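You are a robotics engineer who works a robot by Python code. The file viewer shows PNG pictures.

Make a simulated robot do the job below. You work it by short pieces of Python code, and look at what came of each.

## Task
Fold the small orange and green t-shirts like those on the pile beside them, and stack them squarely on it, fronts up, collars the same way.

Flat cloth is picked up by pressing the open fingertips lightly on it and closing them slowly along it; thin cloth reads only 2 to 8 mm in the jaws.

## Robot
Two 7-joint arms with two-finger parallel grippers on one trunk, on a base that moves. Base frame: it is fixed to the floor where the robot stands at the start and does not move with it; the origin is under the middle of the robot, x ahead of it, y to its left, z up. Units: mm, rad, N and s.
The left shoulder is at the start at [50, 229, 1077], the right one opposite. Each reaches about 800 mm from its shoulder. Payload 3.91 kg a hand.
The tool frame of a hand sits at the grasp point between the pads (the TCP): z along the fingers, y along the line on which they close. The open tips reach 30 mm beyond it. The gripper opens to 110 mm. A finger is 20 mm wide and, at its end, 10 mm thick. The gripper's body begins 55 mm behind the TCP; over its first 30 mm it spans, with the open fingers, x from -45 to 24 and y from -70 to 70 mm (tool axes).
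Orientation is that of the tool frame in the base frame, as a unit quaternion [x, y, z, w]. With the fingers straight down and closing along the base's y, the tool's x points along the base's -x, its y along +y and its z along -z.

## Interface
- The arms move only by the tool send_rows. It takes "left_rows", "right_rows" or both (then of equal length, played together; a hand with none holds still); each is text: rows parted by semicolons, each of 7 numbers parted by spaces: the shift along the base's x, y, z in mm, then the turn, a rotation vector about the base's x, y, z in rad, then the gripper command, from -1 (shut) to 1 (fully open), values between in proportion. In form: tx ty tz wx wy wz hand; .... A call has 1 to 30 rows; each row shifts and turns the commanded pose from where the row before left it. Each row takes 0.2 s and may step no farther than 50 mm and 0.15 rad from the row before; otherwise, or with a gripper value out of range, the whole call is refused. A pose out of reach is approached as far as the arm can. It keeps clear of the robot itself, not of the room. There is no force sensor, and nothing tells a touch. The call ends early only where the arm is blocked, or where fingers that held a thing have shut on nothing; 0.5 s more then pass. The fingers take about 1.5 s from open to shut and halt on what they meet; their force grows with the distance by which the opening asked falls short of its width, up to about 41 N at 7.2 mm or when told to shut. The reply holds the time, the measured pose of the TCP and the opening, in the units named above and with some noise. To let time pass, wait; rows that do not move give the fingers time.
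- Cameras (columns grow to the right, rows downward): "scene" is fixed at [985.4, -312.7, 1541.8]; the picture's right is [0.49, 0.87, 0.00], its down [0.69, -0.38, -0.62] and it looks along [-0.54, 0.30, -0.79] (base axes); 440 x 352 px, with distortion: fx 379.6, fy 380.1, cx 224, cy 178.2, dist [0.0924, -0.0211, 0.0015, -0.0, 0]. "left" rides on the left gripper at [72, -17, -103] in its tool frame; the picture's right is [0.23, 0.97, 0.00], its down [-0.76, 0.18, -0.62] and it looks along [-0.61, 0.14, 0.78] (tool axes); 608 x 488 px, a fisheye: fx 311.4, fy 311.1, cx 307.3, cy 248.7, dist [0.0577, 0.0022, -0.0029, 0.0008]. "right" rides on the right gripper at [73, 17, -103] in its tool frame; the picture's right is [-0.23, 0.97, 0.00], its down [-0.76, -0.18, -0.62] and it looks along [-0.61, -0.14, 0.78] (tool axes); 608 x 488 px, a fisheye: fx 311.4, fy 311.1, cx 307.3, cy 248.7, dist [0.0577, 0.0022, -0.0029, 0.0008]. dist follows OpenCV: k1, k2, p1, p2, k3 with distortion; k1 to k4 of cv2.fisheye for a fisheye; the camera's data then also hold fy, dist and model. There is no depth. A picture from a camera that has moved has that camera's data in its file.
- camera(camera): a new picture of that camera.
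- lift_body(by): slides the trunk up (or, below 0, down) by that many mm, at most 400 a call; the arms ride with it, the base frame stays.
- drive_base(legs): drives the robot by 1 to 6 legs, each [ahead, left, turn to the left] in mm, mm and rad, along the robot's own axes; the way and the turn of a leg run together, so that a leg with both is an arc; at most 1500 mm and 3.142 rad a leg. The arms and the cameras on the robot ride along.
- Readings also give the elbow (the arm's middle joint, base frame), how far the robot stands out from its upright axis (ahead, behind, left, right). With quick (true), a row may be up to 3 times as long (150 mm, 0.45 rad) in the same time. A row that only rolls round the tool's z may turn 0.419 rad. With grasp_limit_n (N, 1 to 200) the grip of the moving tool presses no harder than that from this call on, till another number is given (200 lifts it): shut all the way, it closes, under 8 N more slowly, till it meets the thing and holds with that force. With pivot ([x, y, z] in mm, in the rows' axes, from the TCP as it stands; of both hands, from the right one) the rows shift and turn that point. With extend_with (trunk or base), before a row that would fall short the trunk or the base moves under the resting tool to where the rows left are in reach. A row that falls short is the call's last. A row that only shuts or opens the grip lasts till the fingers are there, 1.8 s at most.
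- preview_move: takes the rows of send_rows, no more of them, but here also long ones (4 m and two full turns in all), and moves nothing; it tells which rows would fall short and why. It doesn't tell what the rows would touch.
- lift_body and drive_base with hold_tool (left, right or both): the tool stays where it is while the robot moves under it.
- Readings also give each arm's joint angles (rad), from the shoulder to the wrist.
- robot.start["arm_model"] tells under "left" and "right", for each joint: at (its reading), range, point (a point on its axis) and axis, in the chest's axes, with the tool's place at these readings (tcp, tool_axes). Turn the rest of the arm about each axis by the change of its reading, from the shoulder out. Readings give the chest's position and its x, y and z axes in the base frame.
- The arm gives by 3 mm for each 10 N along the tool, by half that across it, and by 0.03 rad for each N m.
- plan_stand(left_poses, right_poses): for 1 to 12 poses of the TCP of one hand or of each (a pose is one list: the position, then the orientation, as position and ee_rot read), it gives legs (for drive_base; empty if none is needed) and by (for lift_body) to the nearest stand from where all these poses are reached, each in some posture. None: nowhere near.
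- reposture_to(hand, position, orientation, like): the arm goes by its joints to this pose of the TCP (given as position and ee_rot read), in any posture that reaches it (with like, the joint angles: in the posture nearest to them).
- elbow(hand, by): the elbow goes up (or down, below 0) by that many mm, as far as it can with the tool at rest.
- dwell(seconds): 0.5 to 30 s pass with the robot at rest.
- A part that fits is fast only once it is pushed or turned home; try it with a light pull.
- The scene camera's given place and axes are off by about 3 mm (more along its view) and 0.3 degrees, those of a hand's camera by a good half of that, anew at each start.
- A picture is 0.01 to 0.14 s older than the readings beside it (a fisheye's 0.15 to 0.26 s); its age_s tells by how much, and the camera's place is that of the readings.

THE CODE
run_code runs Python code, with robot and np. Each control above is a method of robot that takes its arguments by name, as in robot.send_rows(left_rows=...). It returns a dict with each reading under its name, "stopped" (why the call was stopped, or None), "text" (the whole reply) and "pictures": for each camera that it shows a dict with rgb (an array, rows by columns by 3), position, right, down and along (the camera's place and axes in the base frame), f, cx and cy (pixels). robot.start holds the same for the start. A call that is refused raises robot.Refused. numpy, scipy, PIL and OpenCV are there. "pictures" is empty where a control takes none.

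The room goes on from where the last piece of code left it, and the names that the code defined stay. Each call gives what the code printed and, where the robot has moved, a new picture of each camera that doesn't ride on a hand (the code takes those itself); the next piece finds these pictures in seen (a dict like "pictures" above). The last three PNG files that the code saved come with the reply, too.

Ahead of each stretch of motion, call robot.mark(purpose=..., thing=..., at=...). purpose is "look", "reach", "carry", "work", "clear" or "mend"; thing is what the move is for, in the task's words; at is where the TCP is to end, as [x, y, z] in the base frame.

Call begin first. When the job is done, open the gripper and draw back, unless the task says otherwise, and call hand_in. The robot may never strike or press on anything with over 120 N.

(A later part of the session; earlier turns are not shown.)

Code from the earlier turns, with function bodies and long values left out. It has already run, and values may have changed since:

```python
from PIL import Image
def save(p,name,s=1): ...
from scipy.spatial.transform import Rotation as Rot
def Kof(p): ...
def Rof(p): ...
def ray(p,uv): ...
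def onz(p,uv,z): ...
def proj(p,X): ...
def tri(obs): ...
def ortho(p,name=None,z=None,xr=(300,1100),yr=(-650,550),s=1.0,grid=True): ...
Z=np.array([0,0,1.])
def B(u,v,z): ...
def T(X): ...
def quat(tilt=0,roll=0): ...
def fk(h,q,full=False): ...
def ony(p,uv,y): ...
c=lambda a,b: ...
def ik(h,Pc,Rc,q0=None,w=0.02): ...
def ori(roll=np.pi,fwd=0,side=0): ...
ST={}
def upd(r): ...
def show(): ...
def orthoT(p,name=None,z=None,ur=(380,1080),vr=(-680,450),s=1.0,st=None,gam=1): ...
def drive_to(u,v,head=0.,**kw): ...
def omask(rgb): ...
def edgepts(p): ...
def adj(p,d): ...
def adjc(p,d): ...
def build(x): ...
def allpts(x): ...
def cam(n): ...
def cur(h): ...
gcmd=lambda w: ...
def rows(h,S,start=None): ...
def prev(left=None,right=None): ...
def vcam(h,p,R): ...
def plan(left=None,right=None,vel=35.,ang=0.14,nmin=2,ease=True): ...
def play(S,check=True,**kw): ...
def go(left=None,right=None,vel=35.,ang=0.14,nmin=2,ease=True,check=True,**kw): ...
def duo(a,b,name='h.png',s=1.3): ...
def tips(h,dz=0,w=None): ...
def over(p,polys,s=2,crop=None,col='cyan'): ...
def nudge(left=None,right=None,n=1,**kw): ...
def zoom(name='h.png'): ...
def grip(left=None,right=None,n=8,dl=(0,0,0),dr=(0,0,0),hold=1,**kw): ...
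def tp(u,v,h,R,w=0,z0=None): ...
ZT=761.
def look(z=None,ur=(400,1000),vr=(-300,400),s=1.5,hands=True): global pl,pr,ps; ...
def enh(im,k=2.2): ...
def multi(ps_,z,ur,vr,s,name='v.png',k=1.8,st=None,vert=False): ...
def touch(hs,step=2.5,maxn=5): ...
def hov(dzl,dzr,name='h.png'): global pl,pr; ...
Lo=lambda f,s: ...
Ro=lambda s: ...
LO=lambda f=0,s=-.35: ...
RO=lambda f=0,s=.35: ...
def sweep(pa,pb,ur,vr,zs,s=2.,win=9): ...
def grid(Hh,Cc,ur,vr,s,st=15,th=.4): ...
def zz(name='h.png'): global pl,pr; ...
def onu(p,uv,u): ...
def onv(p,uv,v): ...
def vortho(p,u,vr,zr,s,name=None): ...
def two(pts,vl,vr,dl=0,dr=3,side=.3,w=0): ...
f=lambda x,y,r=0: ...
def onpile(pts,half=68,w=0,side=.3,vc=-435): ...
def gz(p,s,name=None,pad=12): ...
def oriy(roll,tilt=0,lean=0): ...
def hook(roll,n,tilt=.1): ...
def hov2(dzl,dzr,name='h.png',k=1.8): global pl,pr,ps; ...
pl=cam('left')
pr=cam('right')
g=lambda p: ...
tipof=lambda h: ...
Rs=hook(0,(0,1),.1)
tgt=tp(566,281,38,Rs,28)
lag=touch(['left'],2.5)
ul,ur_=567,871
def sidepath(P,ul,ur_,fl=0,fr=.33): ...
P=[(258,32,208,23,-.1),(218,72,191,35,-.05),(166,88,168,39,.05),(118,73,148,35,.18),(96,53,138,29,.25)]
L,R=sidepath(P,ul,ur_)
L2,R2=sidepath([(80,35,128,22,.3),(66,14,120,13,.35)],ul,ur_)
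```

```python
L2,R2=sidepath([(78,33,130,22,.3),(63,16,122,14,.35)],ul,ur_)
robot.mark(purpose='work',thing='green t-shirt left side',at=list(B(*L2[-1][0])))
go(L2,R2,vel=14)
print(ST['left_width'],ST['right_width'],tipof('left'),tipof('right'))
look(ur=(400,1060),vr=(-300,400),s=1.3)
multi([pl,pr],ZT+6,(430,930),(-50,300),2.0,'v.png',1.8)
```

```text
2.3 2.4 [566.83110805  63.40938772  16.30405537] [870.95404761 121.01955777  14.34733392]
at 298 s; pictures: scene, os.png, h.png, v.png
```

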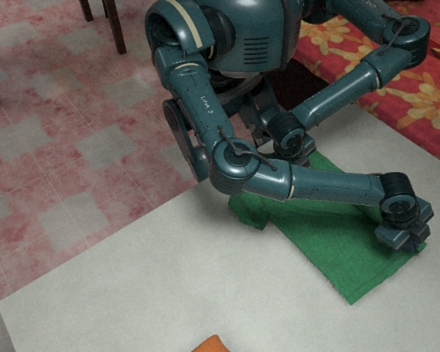

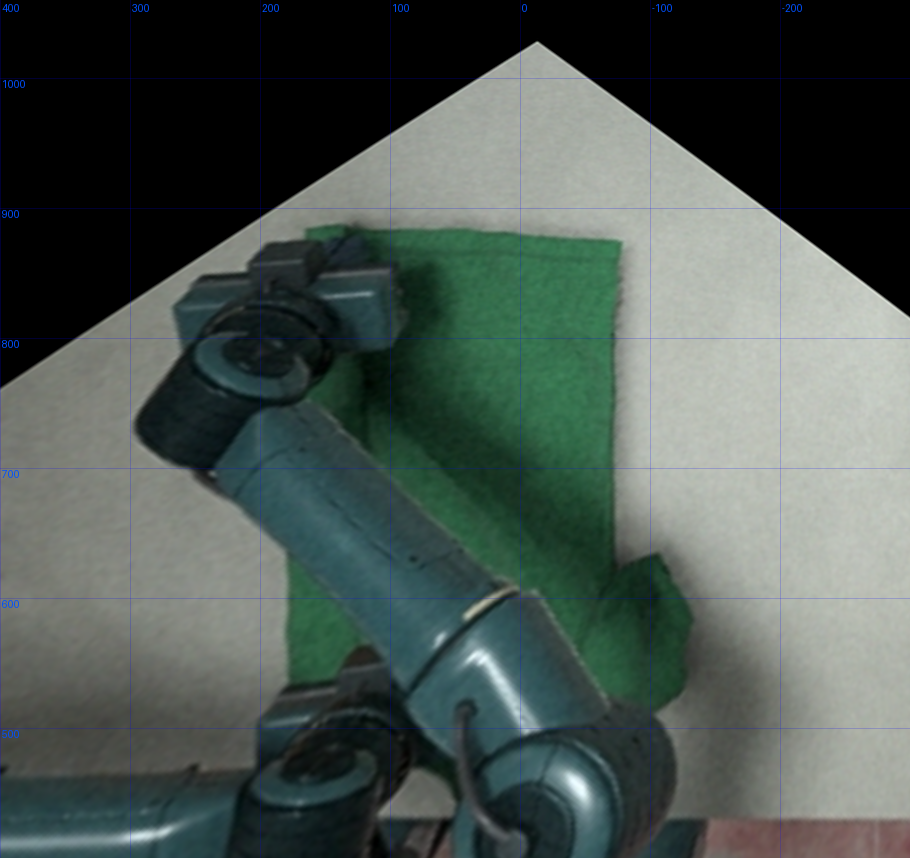

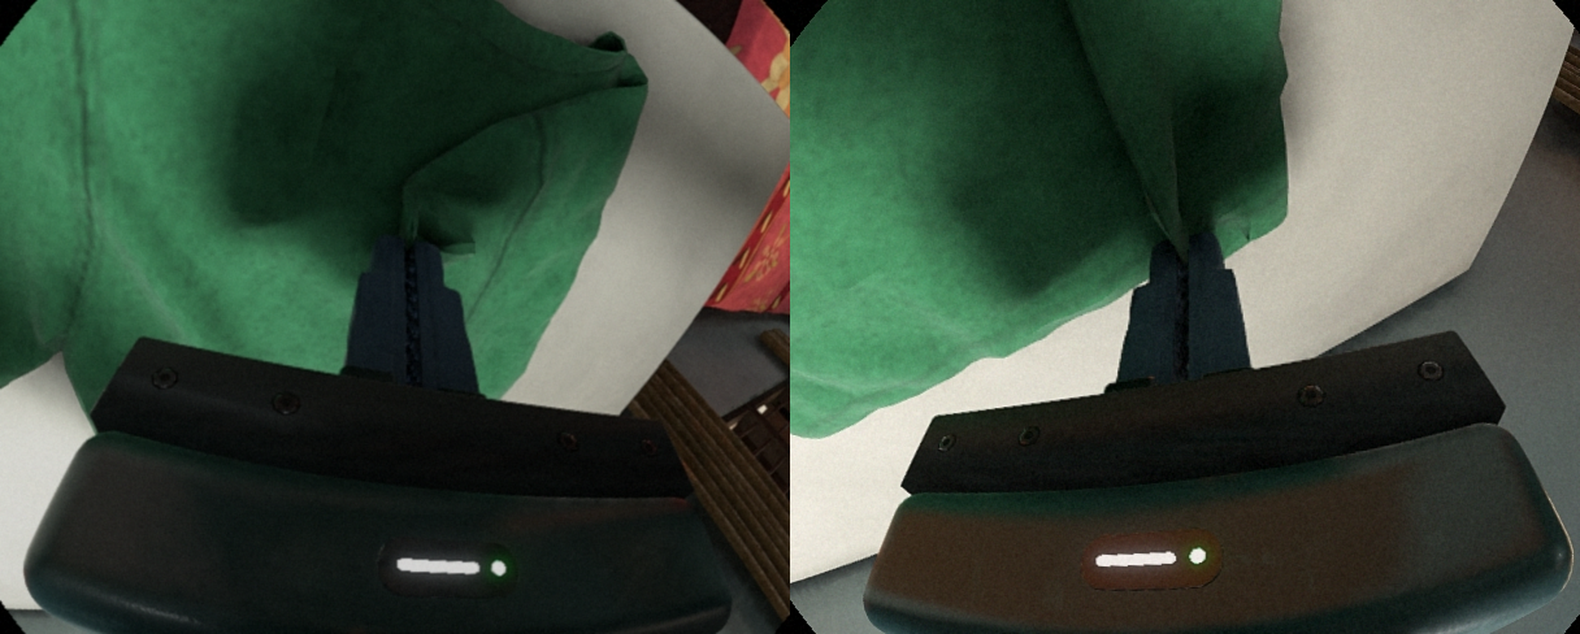

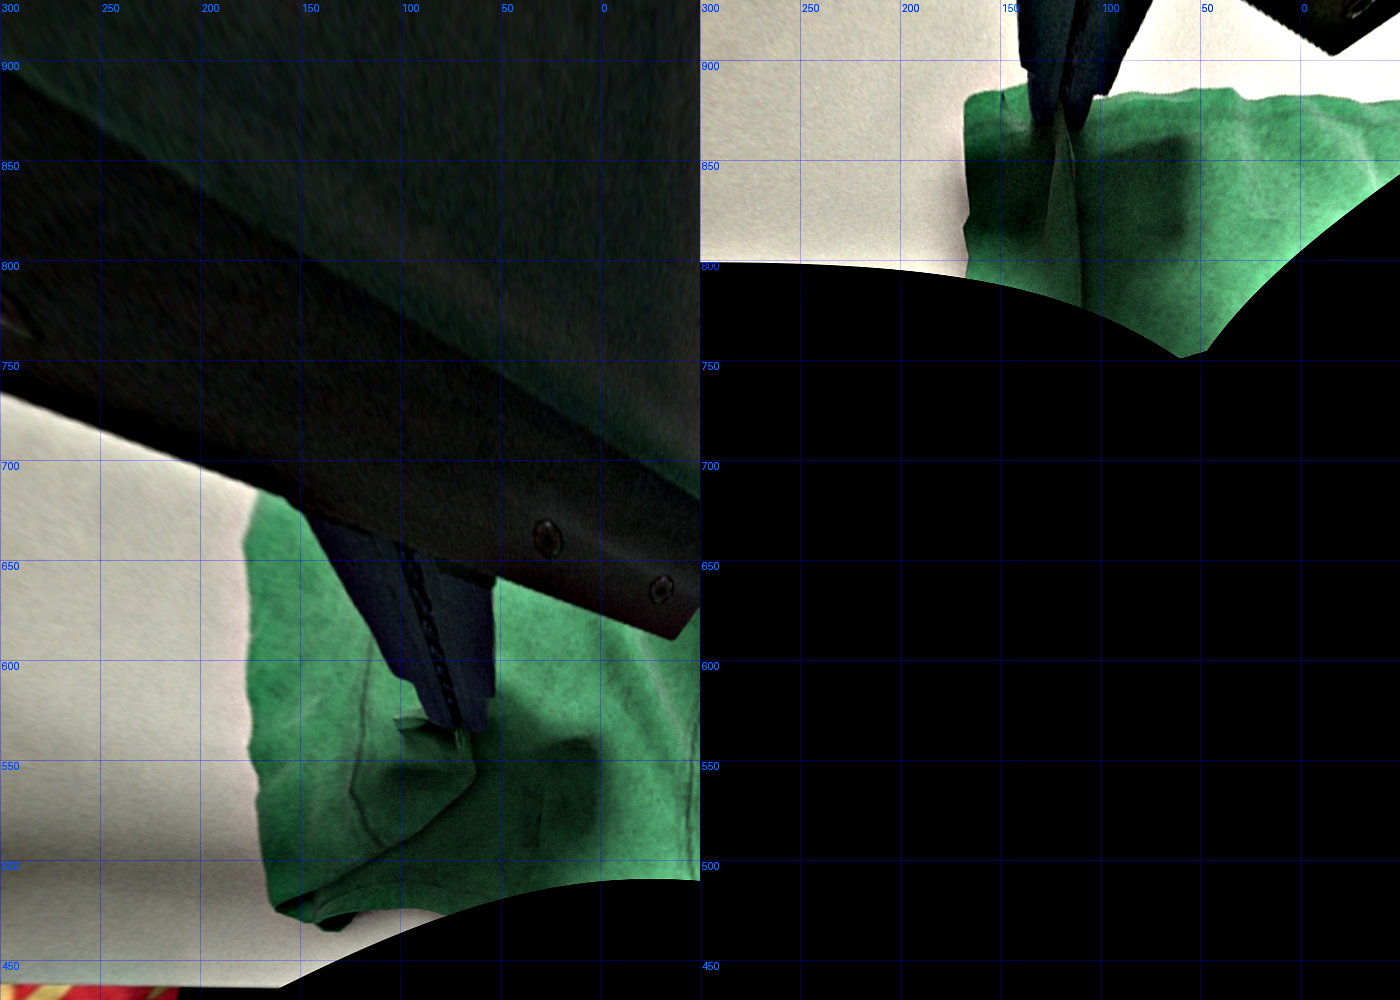

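```python
robot.mark(purpose='clear',thing='green t-shirt left side',at=list(B(567,45,850)))
L=[tp(567,60,16,ori(0,0,.35),14),tp(567,54,17,ori(0,0,.35),24),tp(567,46,30,ori(0,0,.3),26),tp(570,50,65,ori(0,0,.2),26)]
R=[tp(871,118,14,ori(0,.33,.35),14),tp(871,111,15,ori(0,.33,.35),22),tp(871,100,26,ori(0,.33,.3),24),tp(862,82,65,ori(0,.33,.2),26)]
go(L,R,vel=[1.6,3,9,22])
look(ur=(400,1060),vr=(-300,400),s=1.3)
multi([pl,pr],ZT+6,(430,930),(-50,300),2.0,'v.png',1.8)
```

```text
at 301 s; pictures: scene, os.png, h.png, v.png
```

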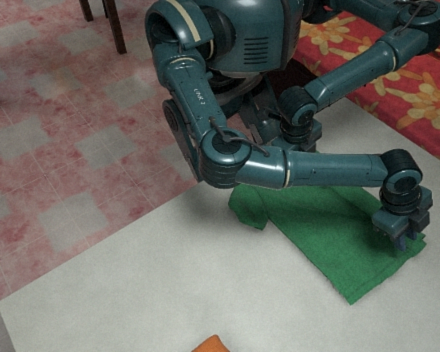

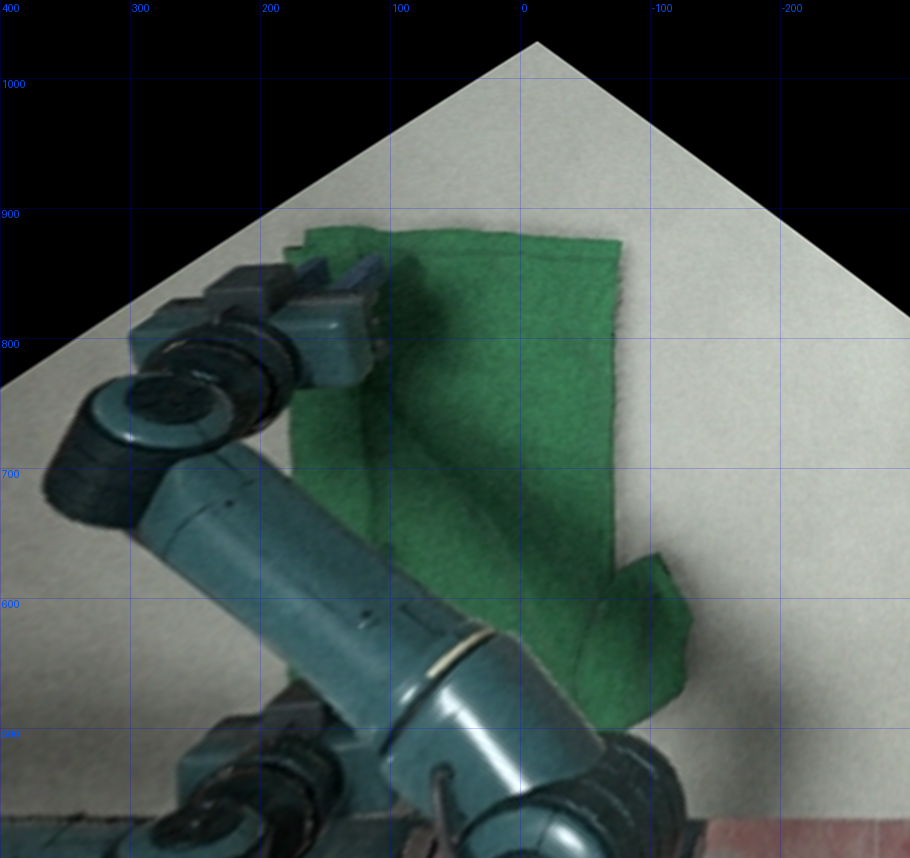

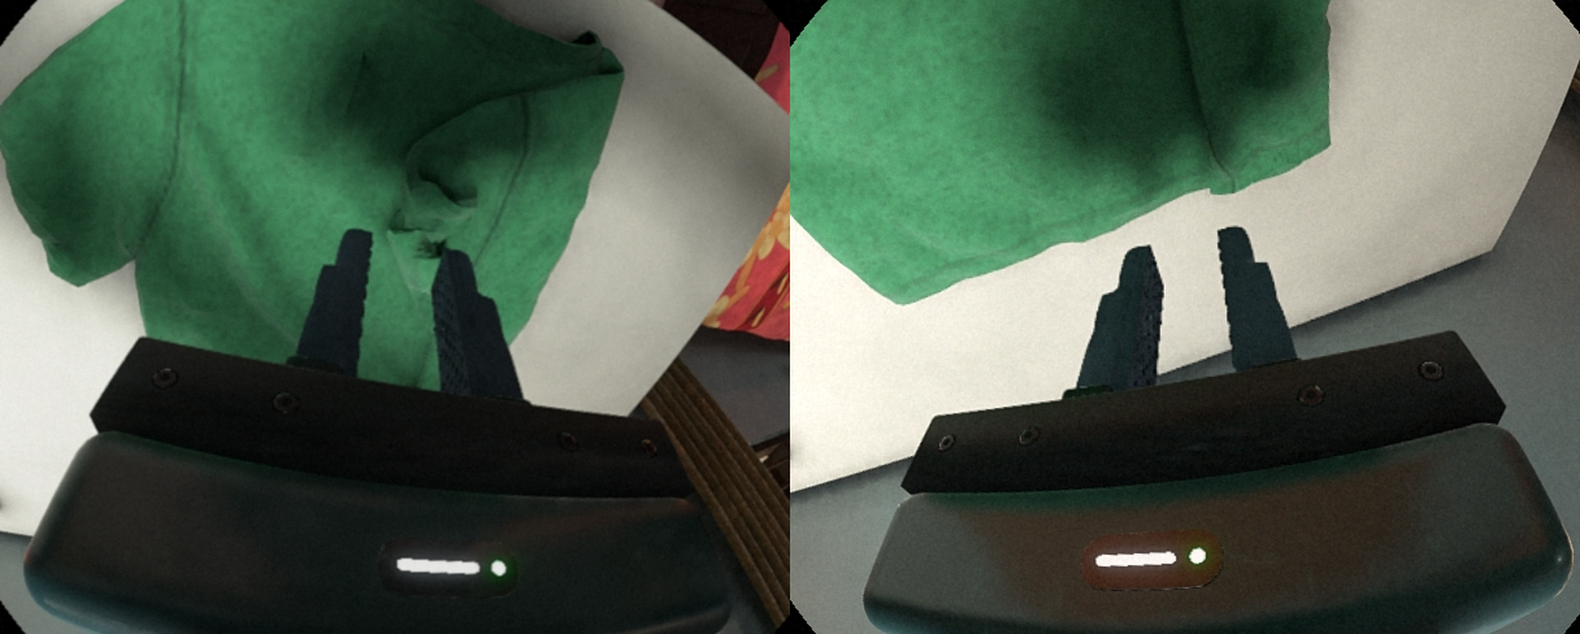

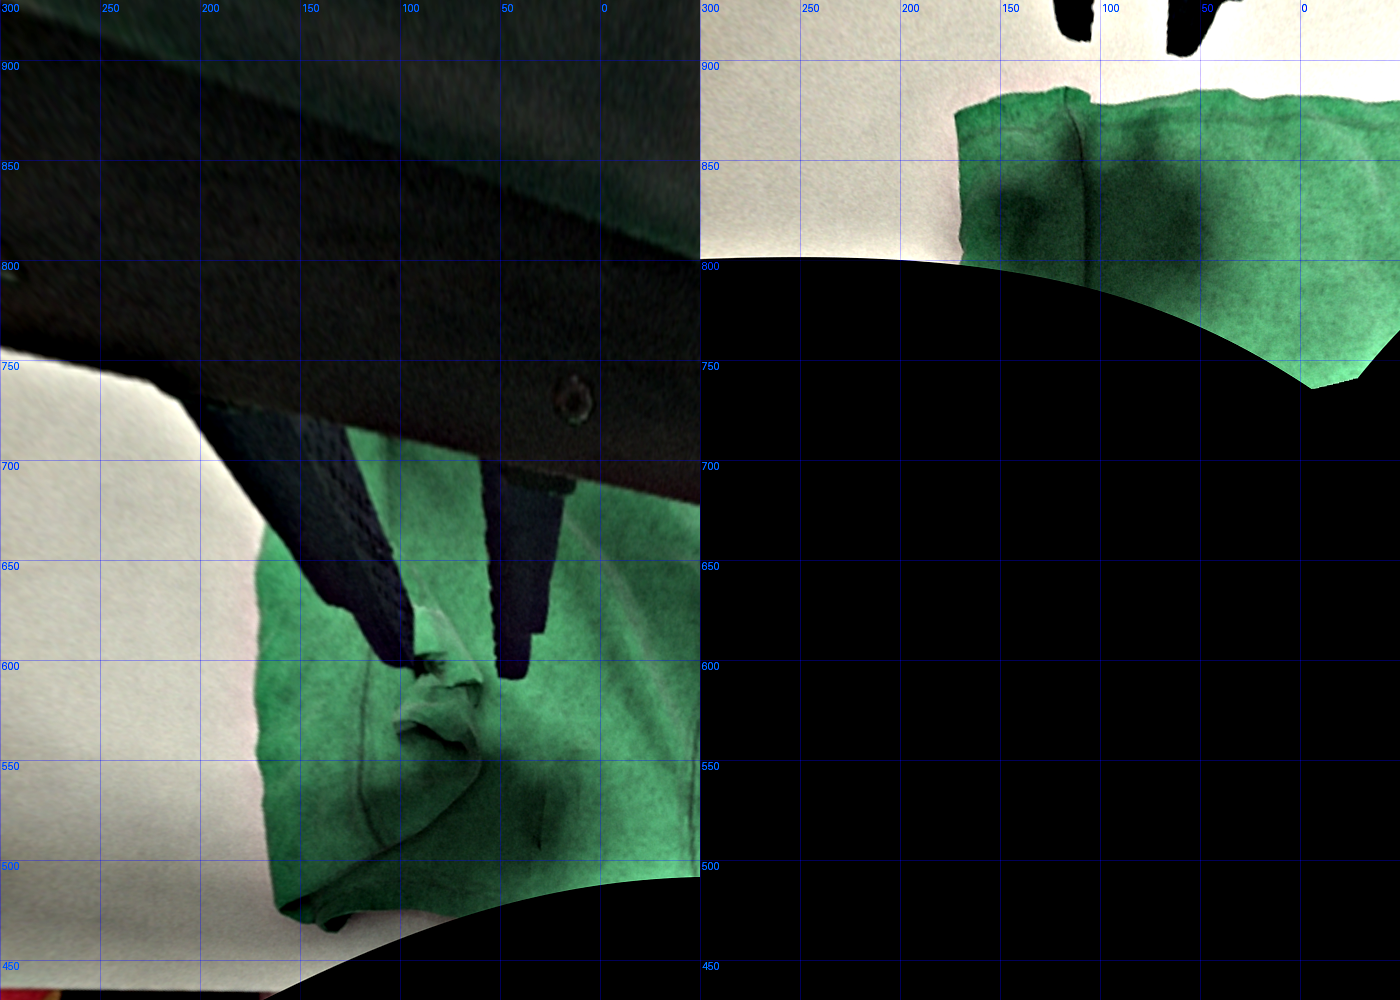

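```python
Image.fromarray(enh(np.array(Image.fromarray(pl['rgb']).crop((260,10,500,250)).resize((1200,1200),Image.LANCZOS)),2.2)).save('h.png')
ps=cam('scene')
Image.fromarray(enh(np.array(Image.fromarray(ps['rgb']).crop((220,100,400,260)).resize((1260,1120),Image.LANCZOS)),1.8)).save('s.png')
```

```text
at 301 s; pictures: h.png, s.png
```

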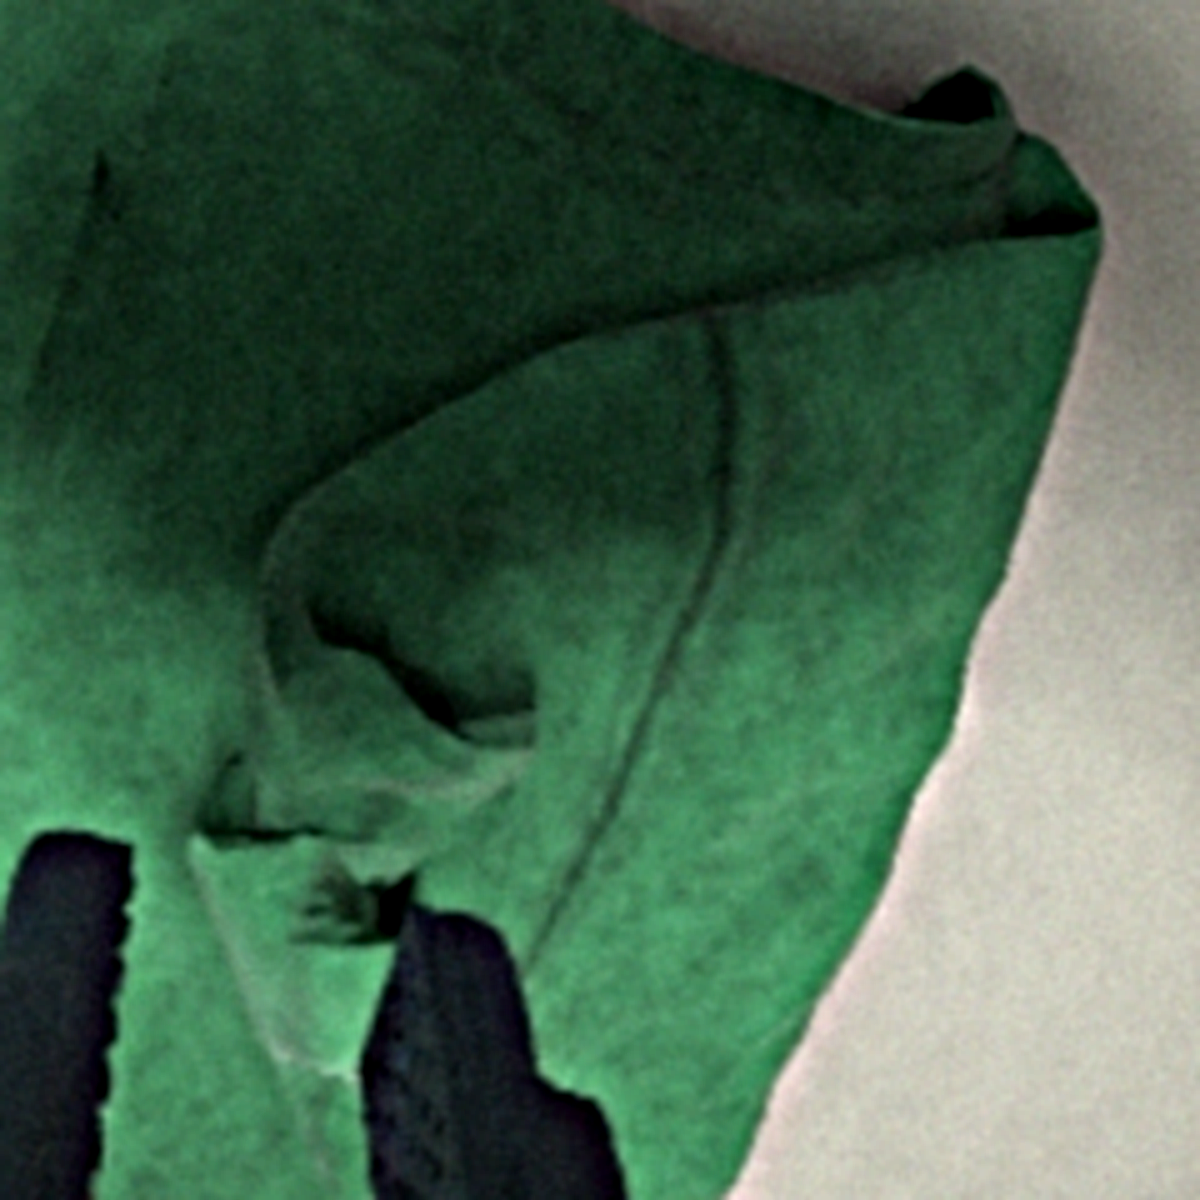

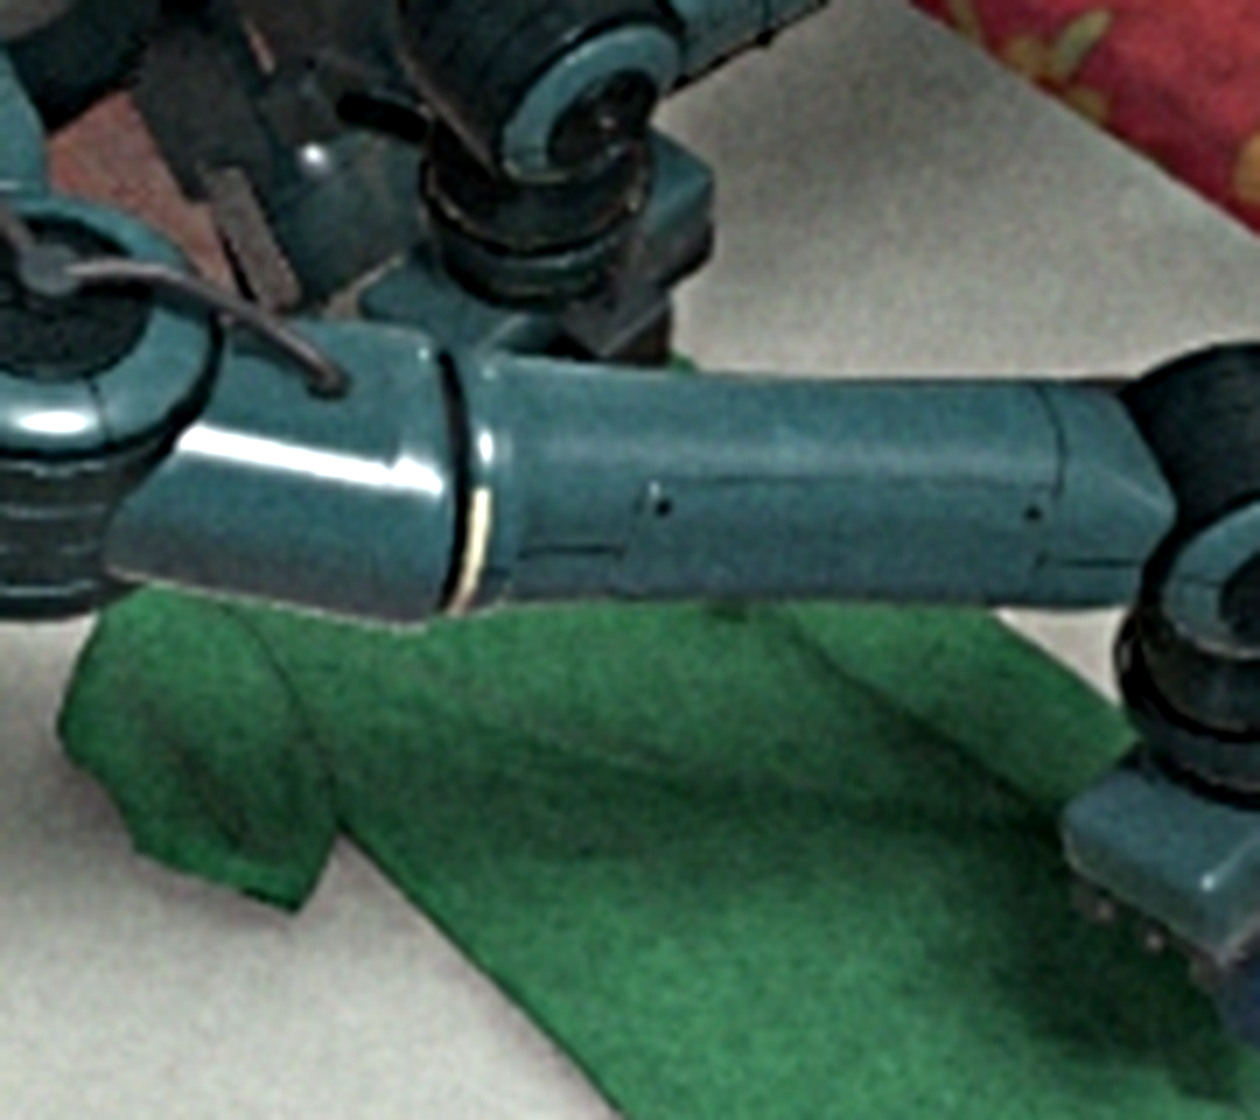

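```python
o=ori(0,0,0)
L=[tp(572,105,48,ori(0,0,.08),10),tp(573,123,26,o,0),tp(573,120,13,o,0),tp(572,70,13,o,0),tp(568,18,12,ori(0,0,.05),0),tp(572,12,35,ori(0,0,.05),6),tp(585,50,85,ori(0,0,0),20)]
pr0=tipof('right');Rp=np.array([pr0,[850,40,85],[835,10,95],[822,-10,100],[800,-45,105],[770,-90,110],[750,-110,110],[715,-130,110]])
R=[tp(*Rp[k+1],ori(0,.33-.03*(k+1),.2-.028*(k+1)),27) for k in range(7)]
print(prev(L,R))
robot.mark(purpose='work',thing='green t-shirt left sleeve',at=list(B(568,18,803)))
go(L,R,vel=[28,22,18,20,22,22,28])
look(ur=(400,1060),vr=(-300,400),s=1.3)
multi([pl,pr],ZT+8,(430,780),(-170,230),2.0,'v.png',1.8)
```

```text
every row is in reach
at 304 s; pictures: scene, os.png, h.png, v.png
```

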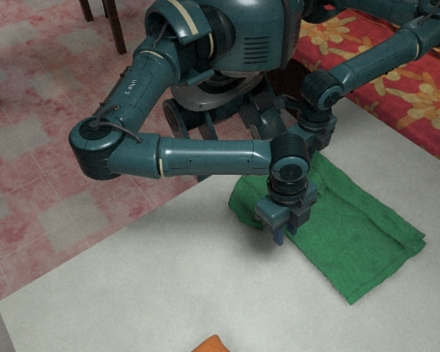

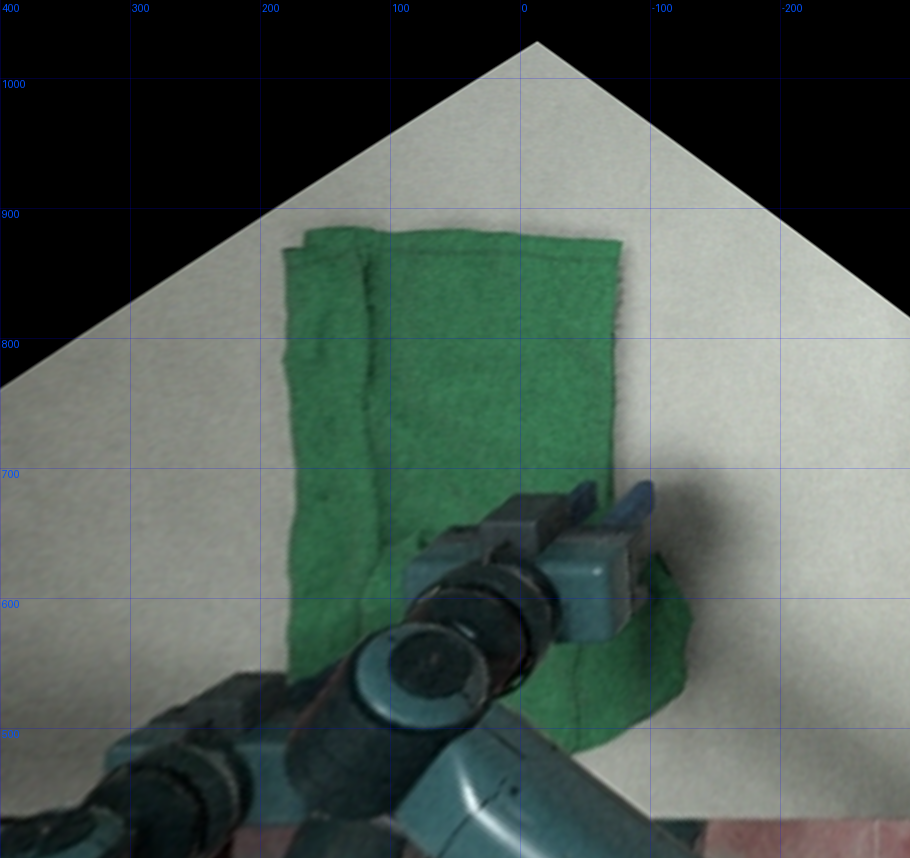

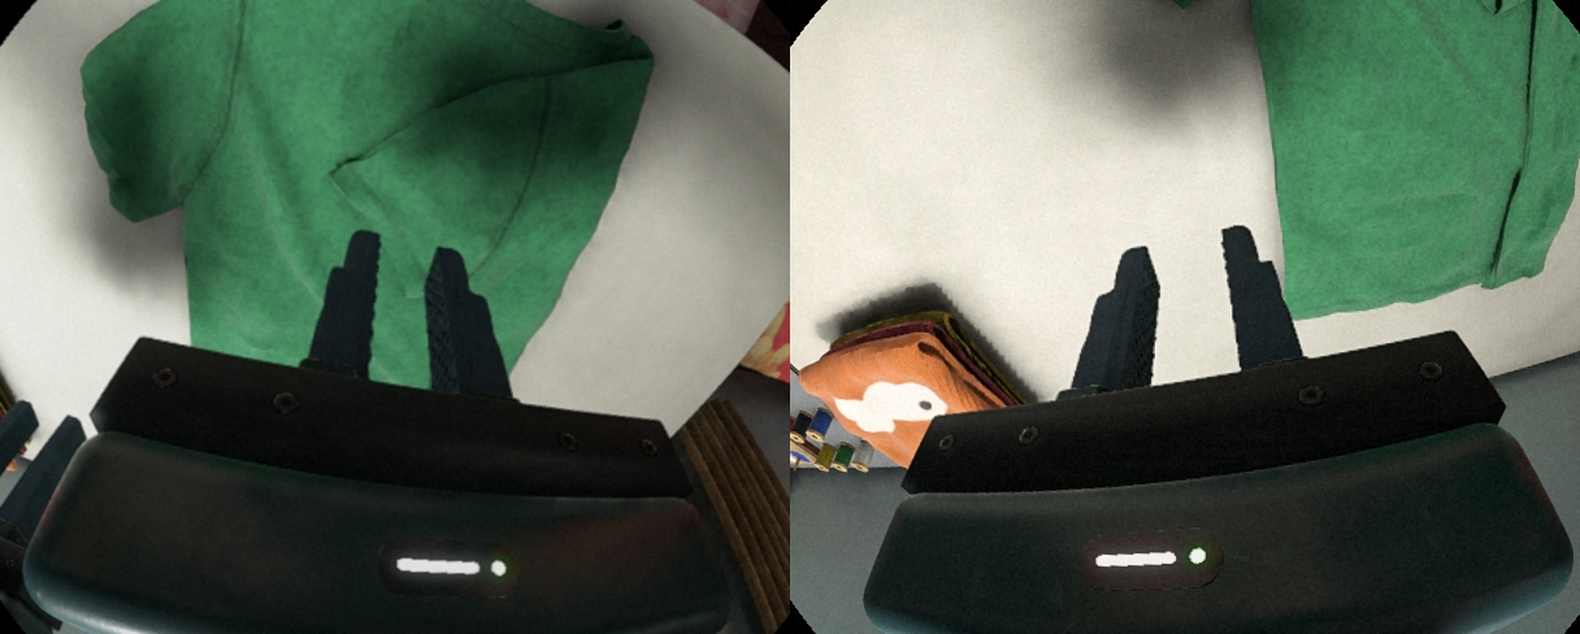

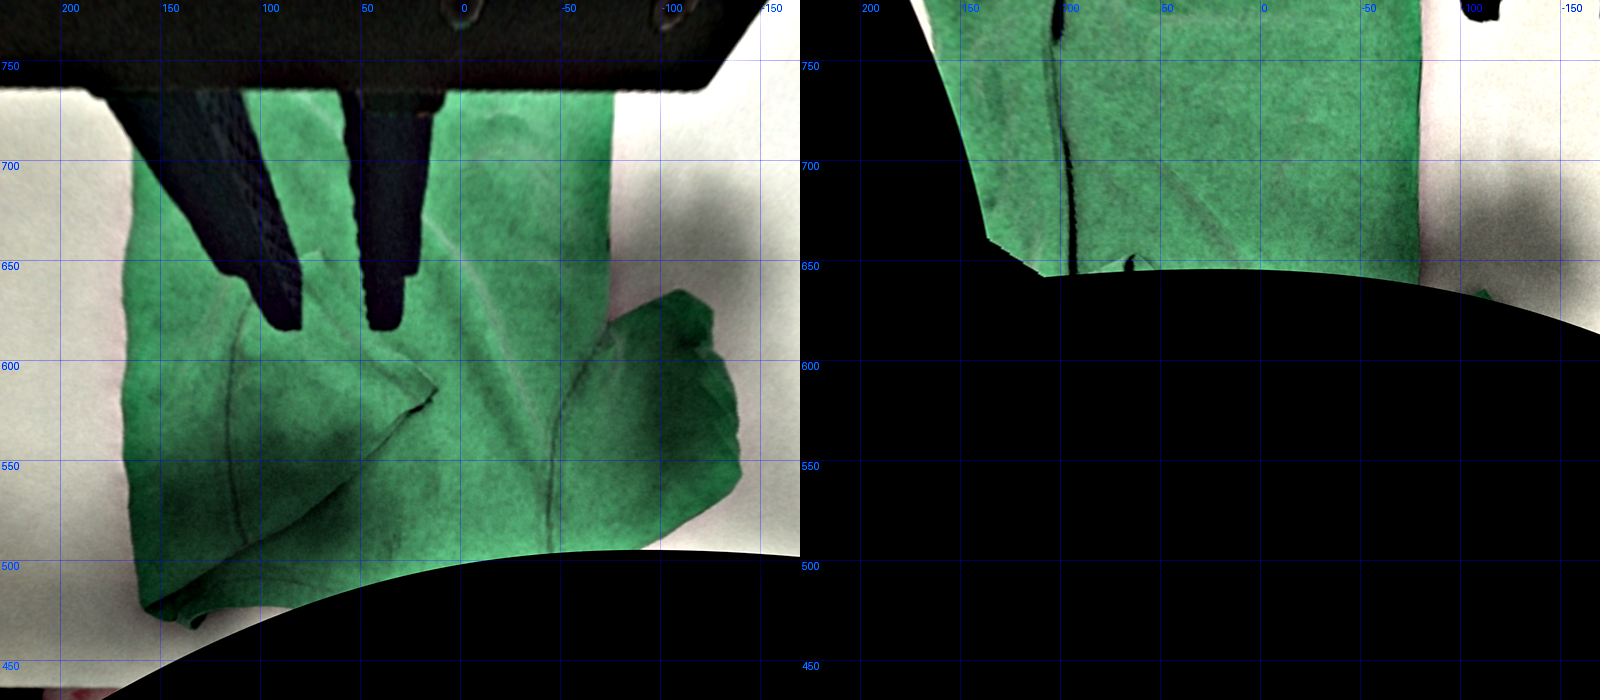

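```python
robot.mark(purpose='reach',thing='green t-shirt right side',at=list(B(861,-64,797)))
r=drive_to(252,12);print(r['stopped'],T(np.r_[ST['robot x, y, heading'][:2],0]),ST['robot x, y, heading'],tipof('left'),tipof('right'))
Rhl=Rot.from_rotvec(np.cross(Z,B(0,-1,0))*.08)*ori(0,.32,0)
Rsr=hook(0,(0,-1),.1)
L=[tp(700,-45,90,ori(0,.12,0),26),tp(810,-58,70,ori(0,.26,0),26),tp(860,-69,42,Rhl,26)]
R=[tp(650,-235,100,ori(0,.04,0),28),tp(570,-170,75,ori(0,-.04,0),28),tp(555,-130,42,Rsr,28)]
go(L,R,vel=32)
print(tipof('left'),tipof('right'))
hov2(-37,-37)
multi([pl],ZT+4,(780,920),(-130,20),5.0,'v.png',1.8)
multi([pr],ZT+6,(460,660),(-200,20),4.0,'w.png',1.8)
```

```text
None [249.67565389  13.28299109   0.        ] [245.1, 49.4, 0.142] [582.0387723  -63.53713964  84.80006005] [ 712.12495998 -244.27080825  110.11968161]
[860.50971375 -68.76708389  42.62333278] [ 555.06771117 -130.06421201   42.04437768]
at 309 s; pictures: scene, h.png, v.png, w.png
```

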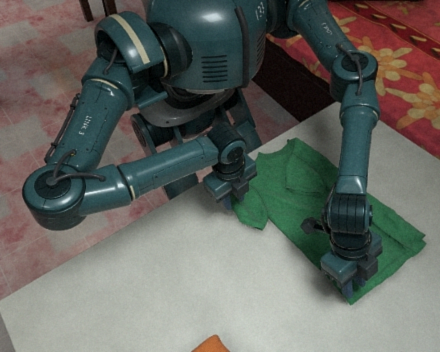

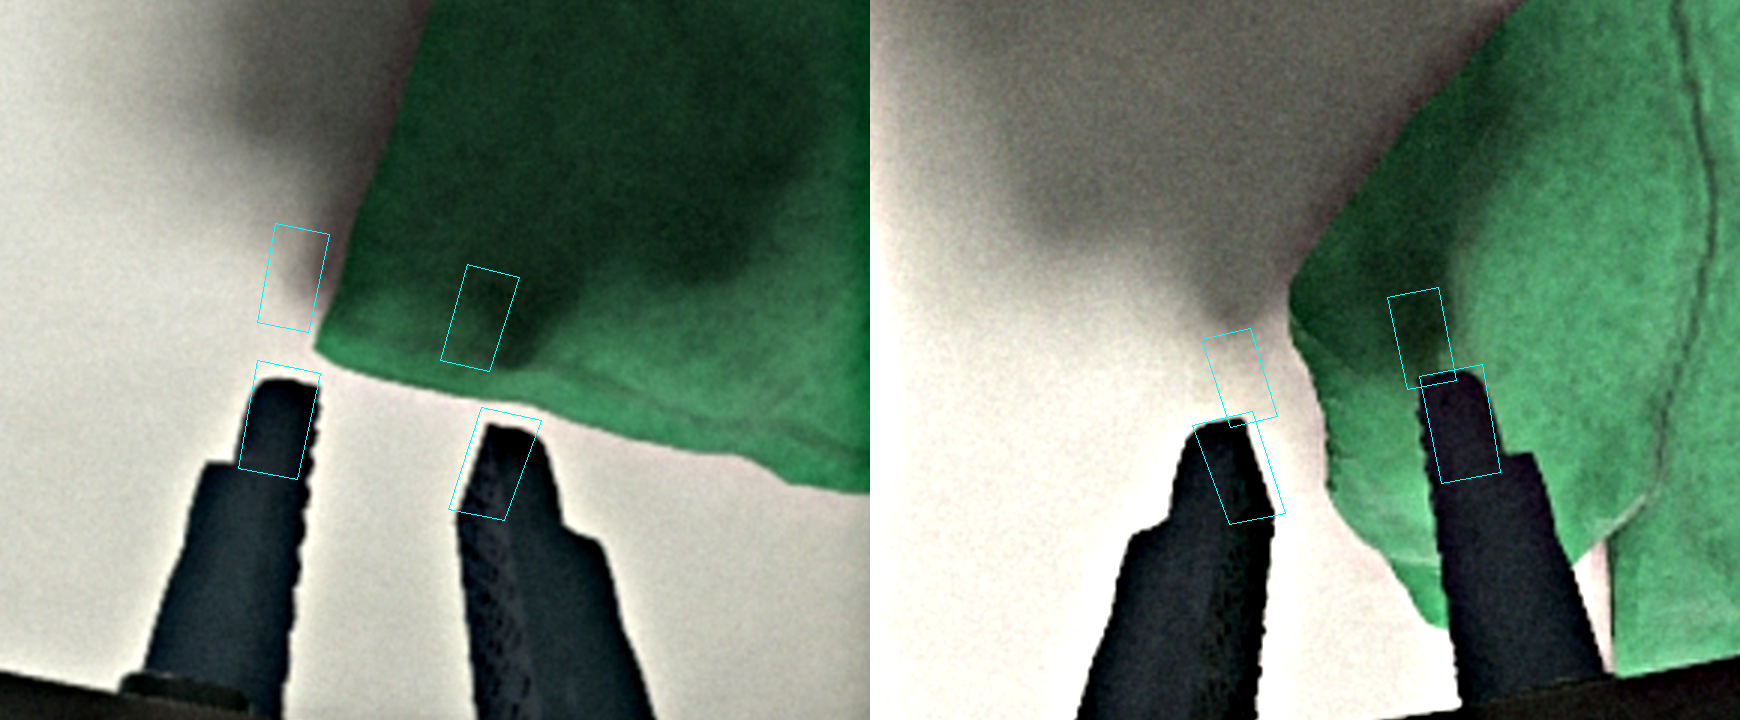

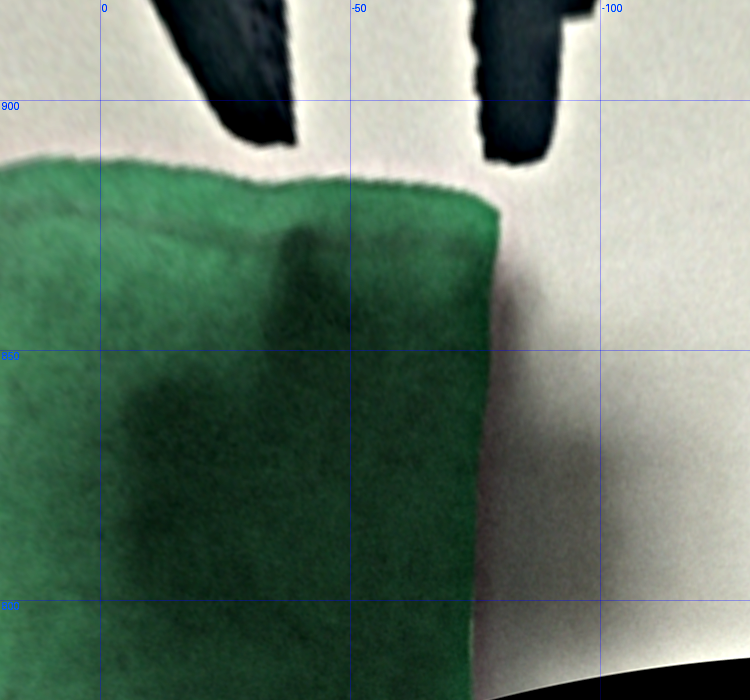

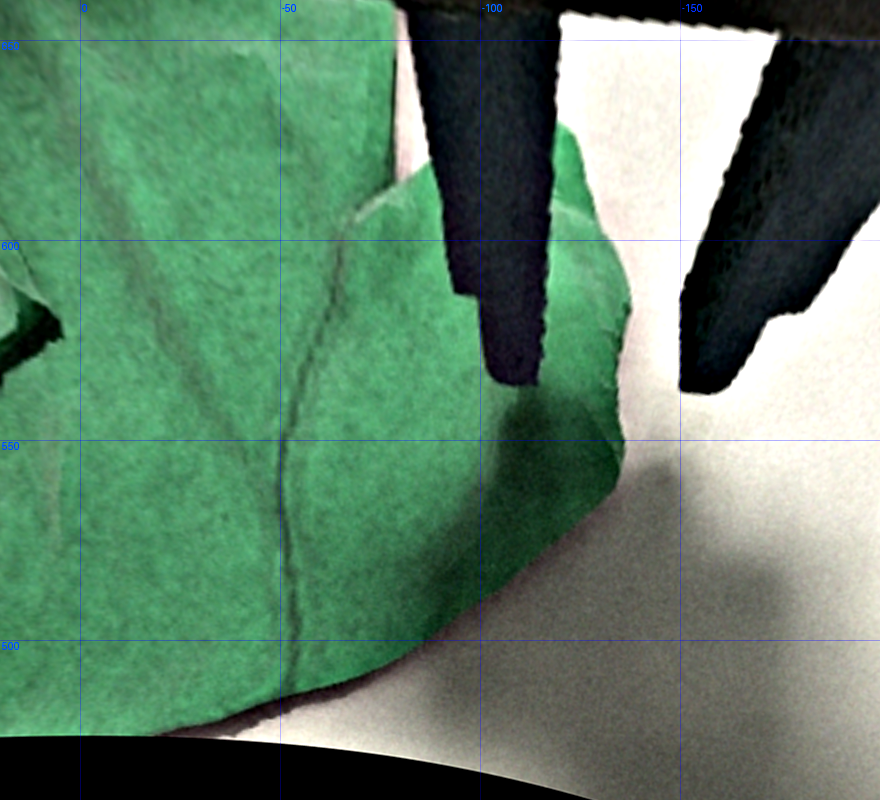

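```python
nudge(left=(2,-1,-34),right=(0,2,-36),n=3)
print(ST['left_position'],ST['right_position'])
lag=touch(['left','right'],2.5)
hov2(0,0,'g.png')
r=grip(0,0,n=8,dl=(0,9,max(0,lag['left']-1.5)),dr=(0,9,max(0,lag['right']-1.5)))
print(ST['left_width'],ST['right_width'],tipof('left'),tipof('right'))
hov2(0,0)
```

```text
[853.2, 52.5, 797.3] [567.8, -49.9, 796.8]
{'left': (794.8, 0), 'right': (794.4, 0.1)}
{'left': (793.4, 1.1), 'right': (792.3, 0.5)}
{'left': (793.3, 3.5), 'right': (790.7, 1.4)}
2.3 2.4 [861.50719093 -61.69337827   4.44793064] [ 5.54475394e+02 -1.20123214e+02  3.50980986e-01]
at 313 s; pictures: scene, g.png, h.png
```

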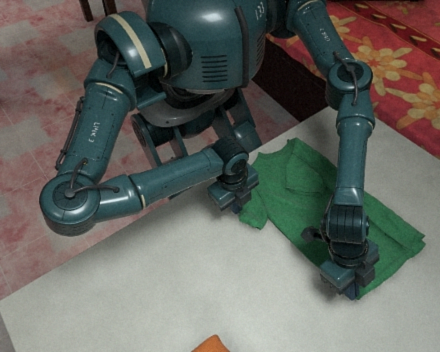

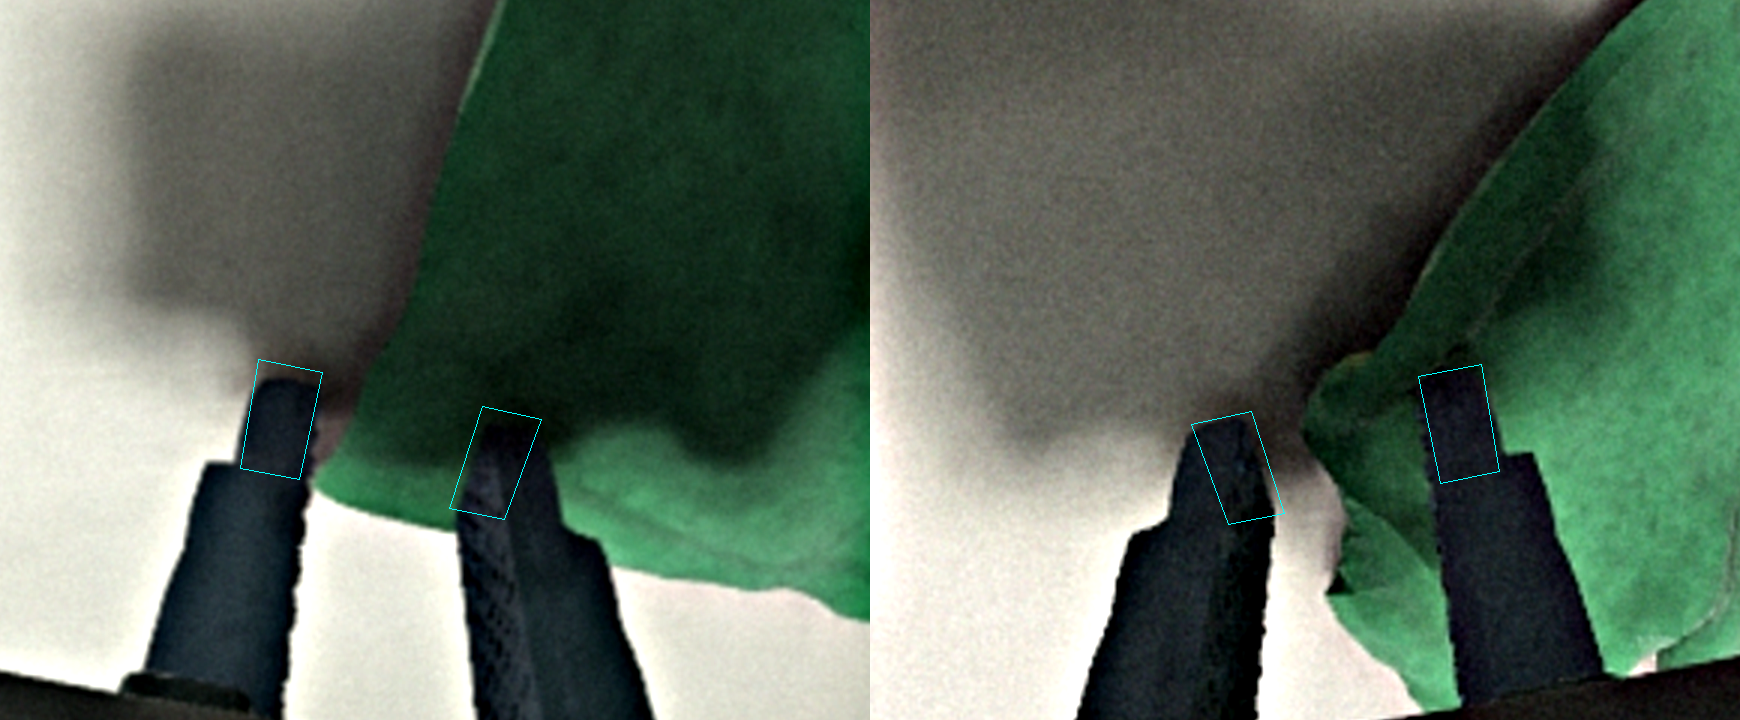

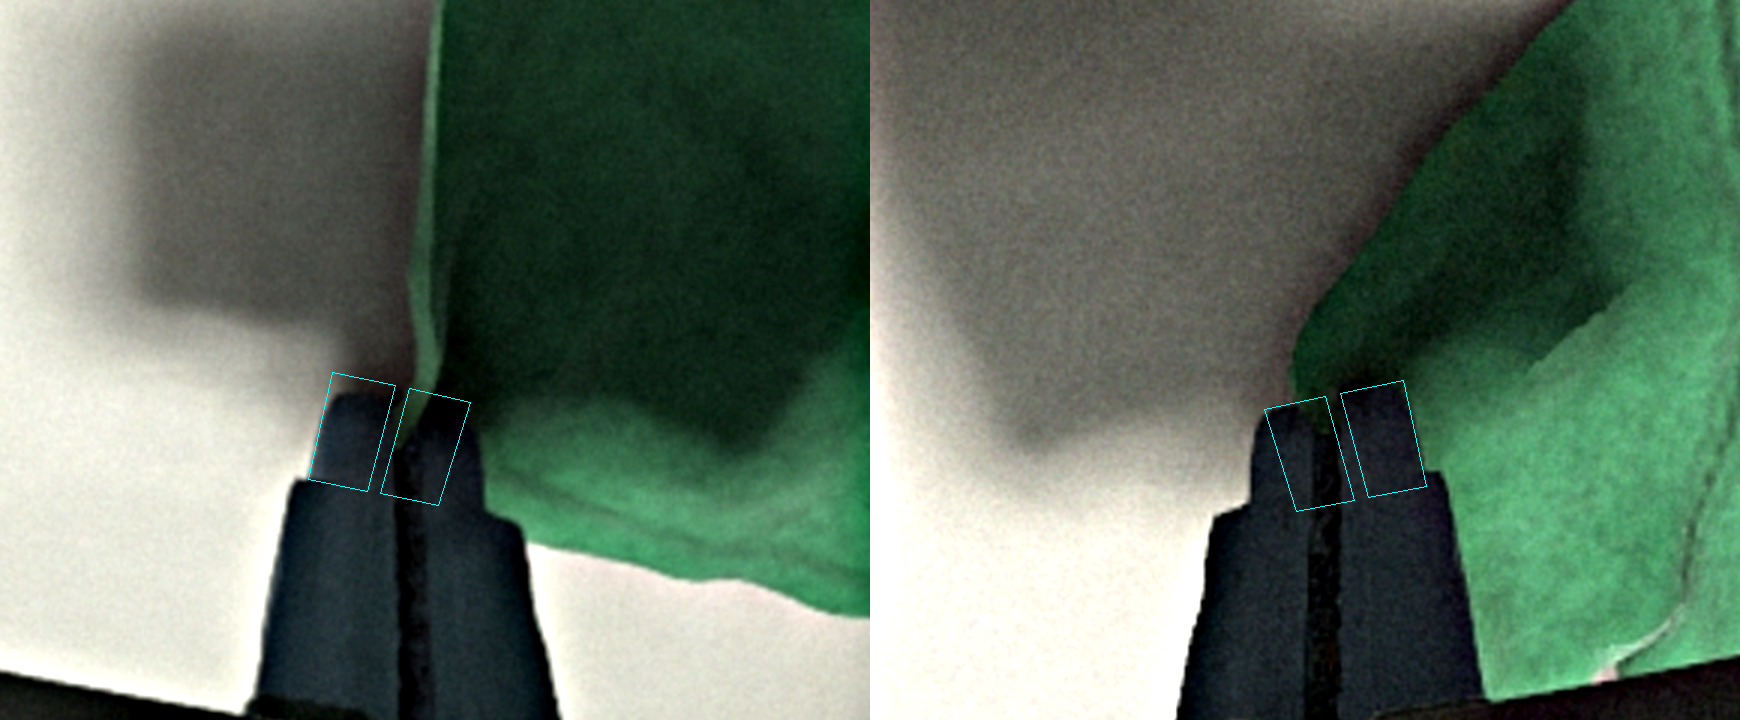

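```python
def sidepathR(P,ul=861.5,ur_=555):
    return [tp(ul,a,b,ori(0,.32,s)) for a,b,c,d,s in P],[tp(ur_,c,d,ori(0,0,s)) for a,b,c,d,s in P]
P=[(-56,20,-108,35,.1),(-35,39,-62,82,.05),(-6,47,-5,100,-.05),(18,42,50,84,-.18),(31,34,76,60,-.25)]
L,R=sidepathR(P)
L2,R2=sidepathR([(42,24,96,40,-.3),(50,14,111,20,-.35)])
tx=prev(L+L2,R+R2);print(tx)
if 'every row' in tx:
    robot.mark(purpose='work',thing='green t-shirt right side',at=list(B(*R[-1][0])))
    go(L,R,vel=20)
    print(ST['left_width'],ST['right_width'],tipof('left'),tipof('right'))
    look(ur=(400,1060),vr=(-300,400),s=1.3)
    multi([pl,pr],ZT+7,(430,930),(-120,230),2.0,'v.png',1.8)
```

```text
every row is in reach
2.3 2.3 [861.69625972  31.5202029   31.8378637 ] [554.68834901  77.02975639  58.25762536]
at 317 s; pictures: scene, os.png, h.png, v.png
```

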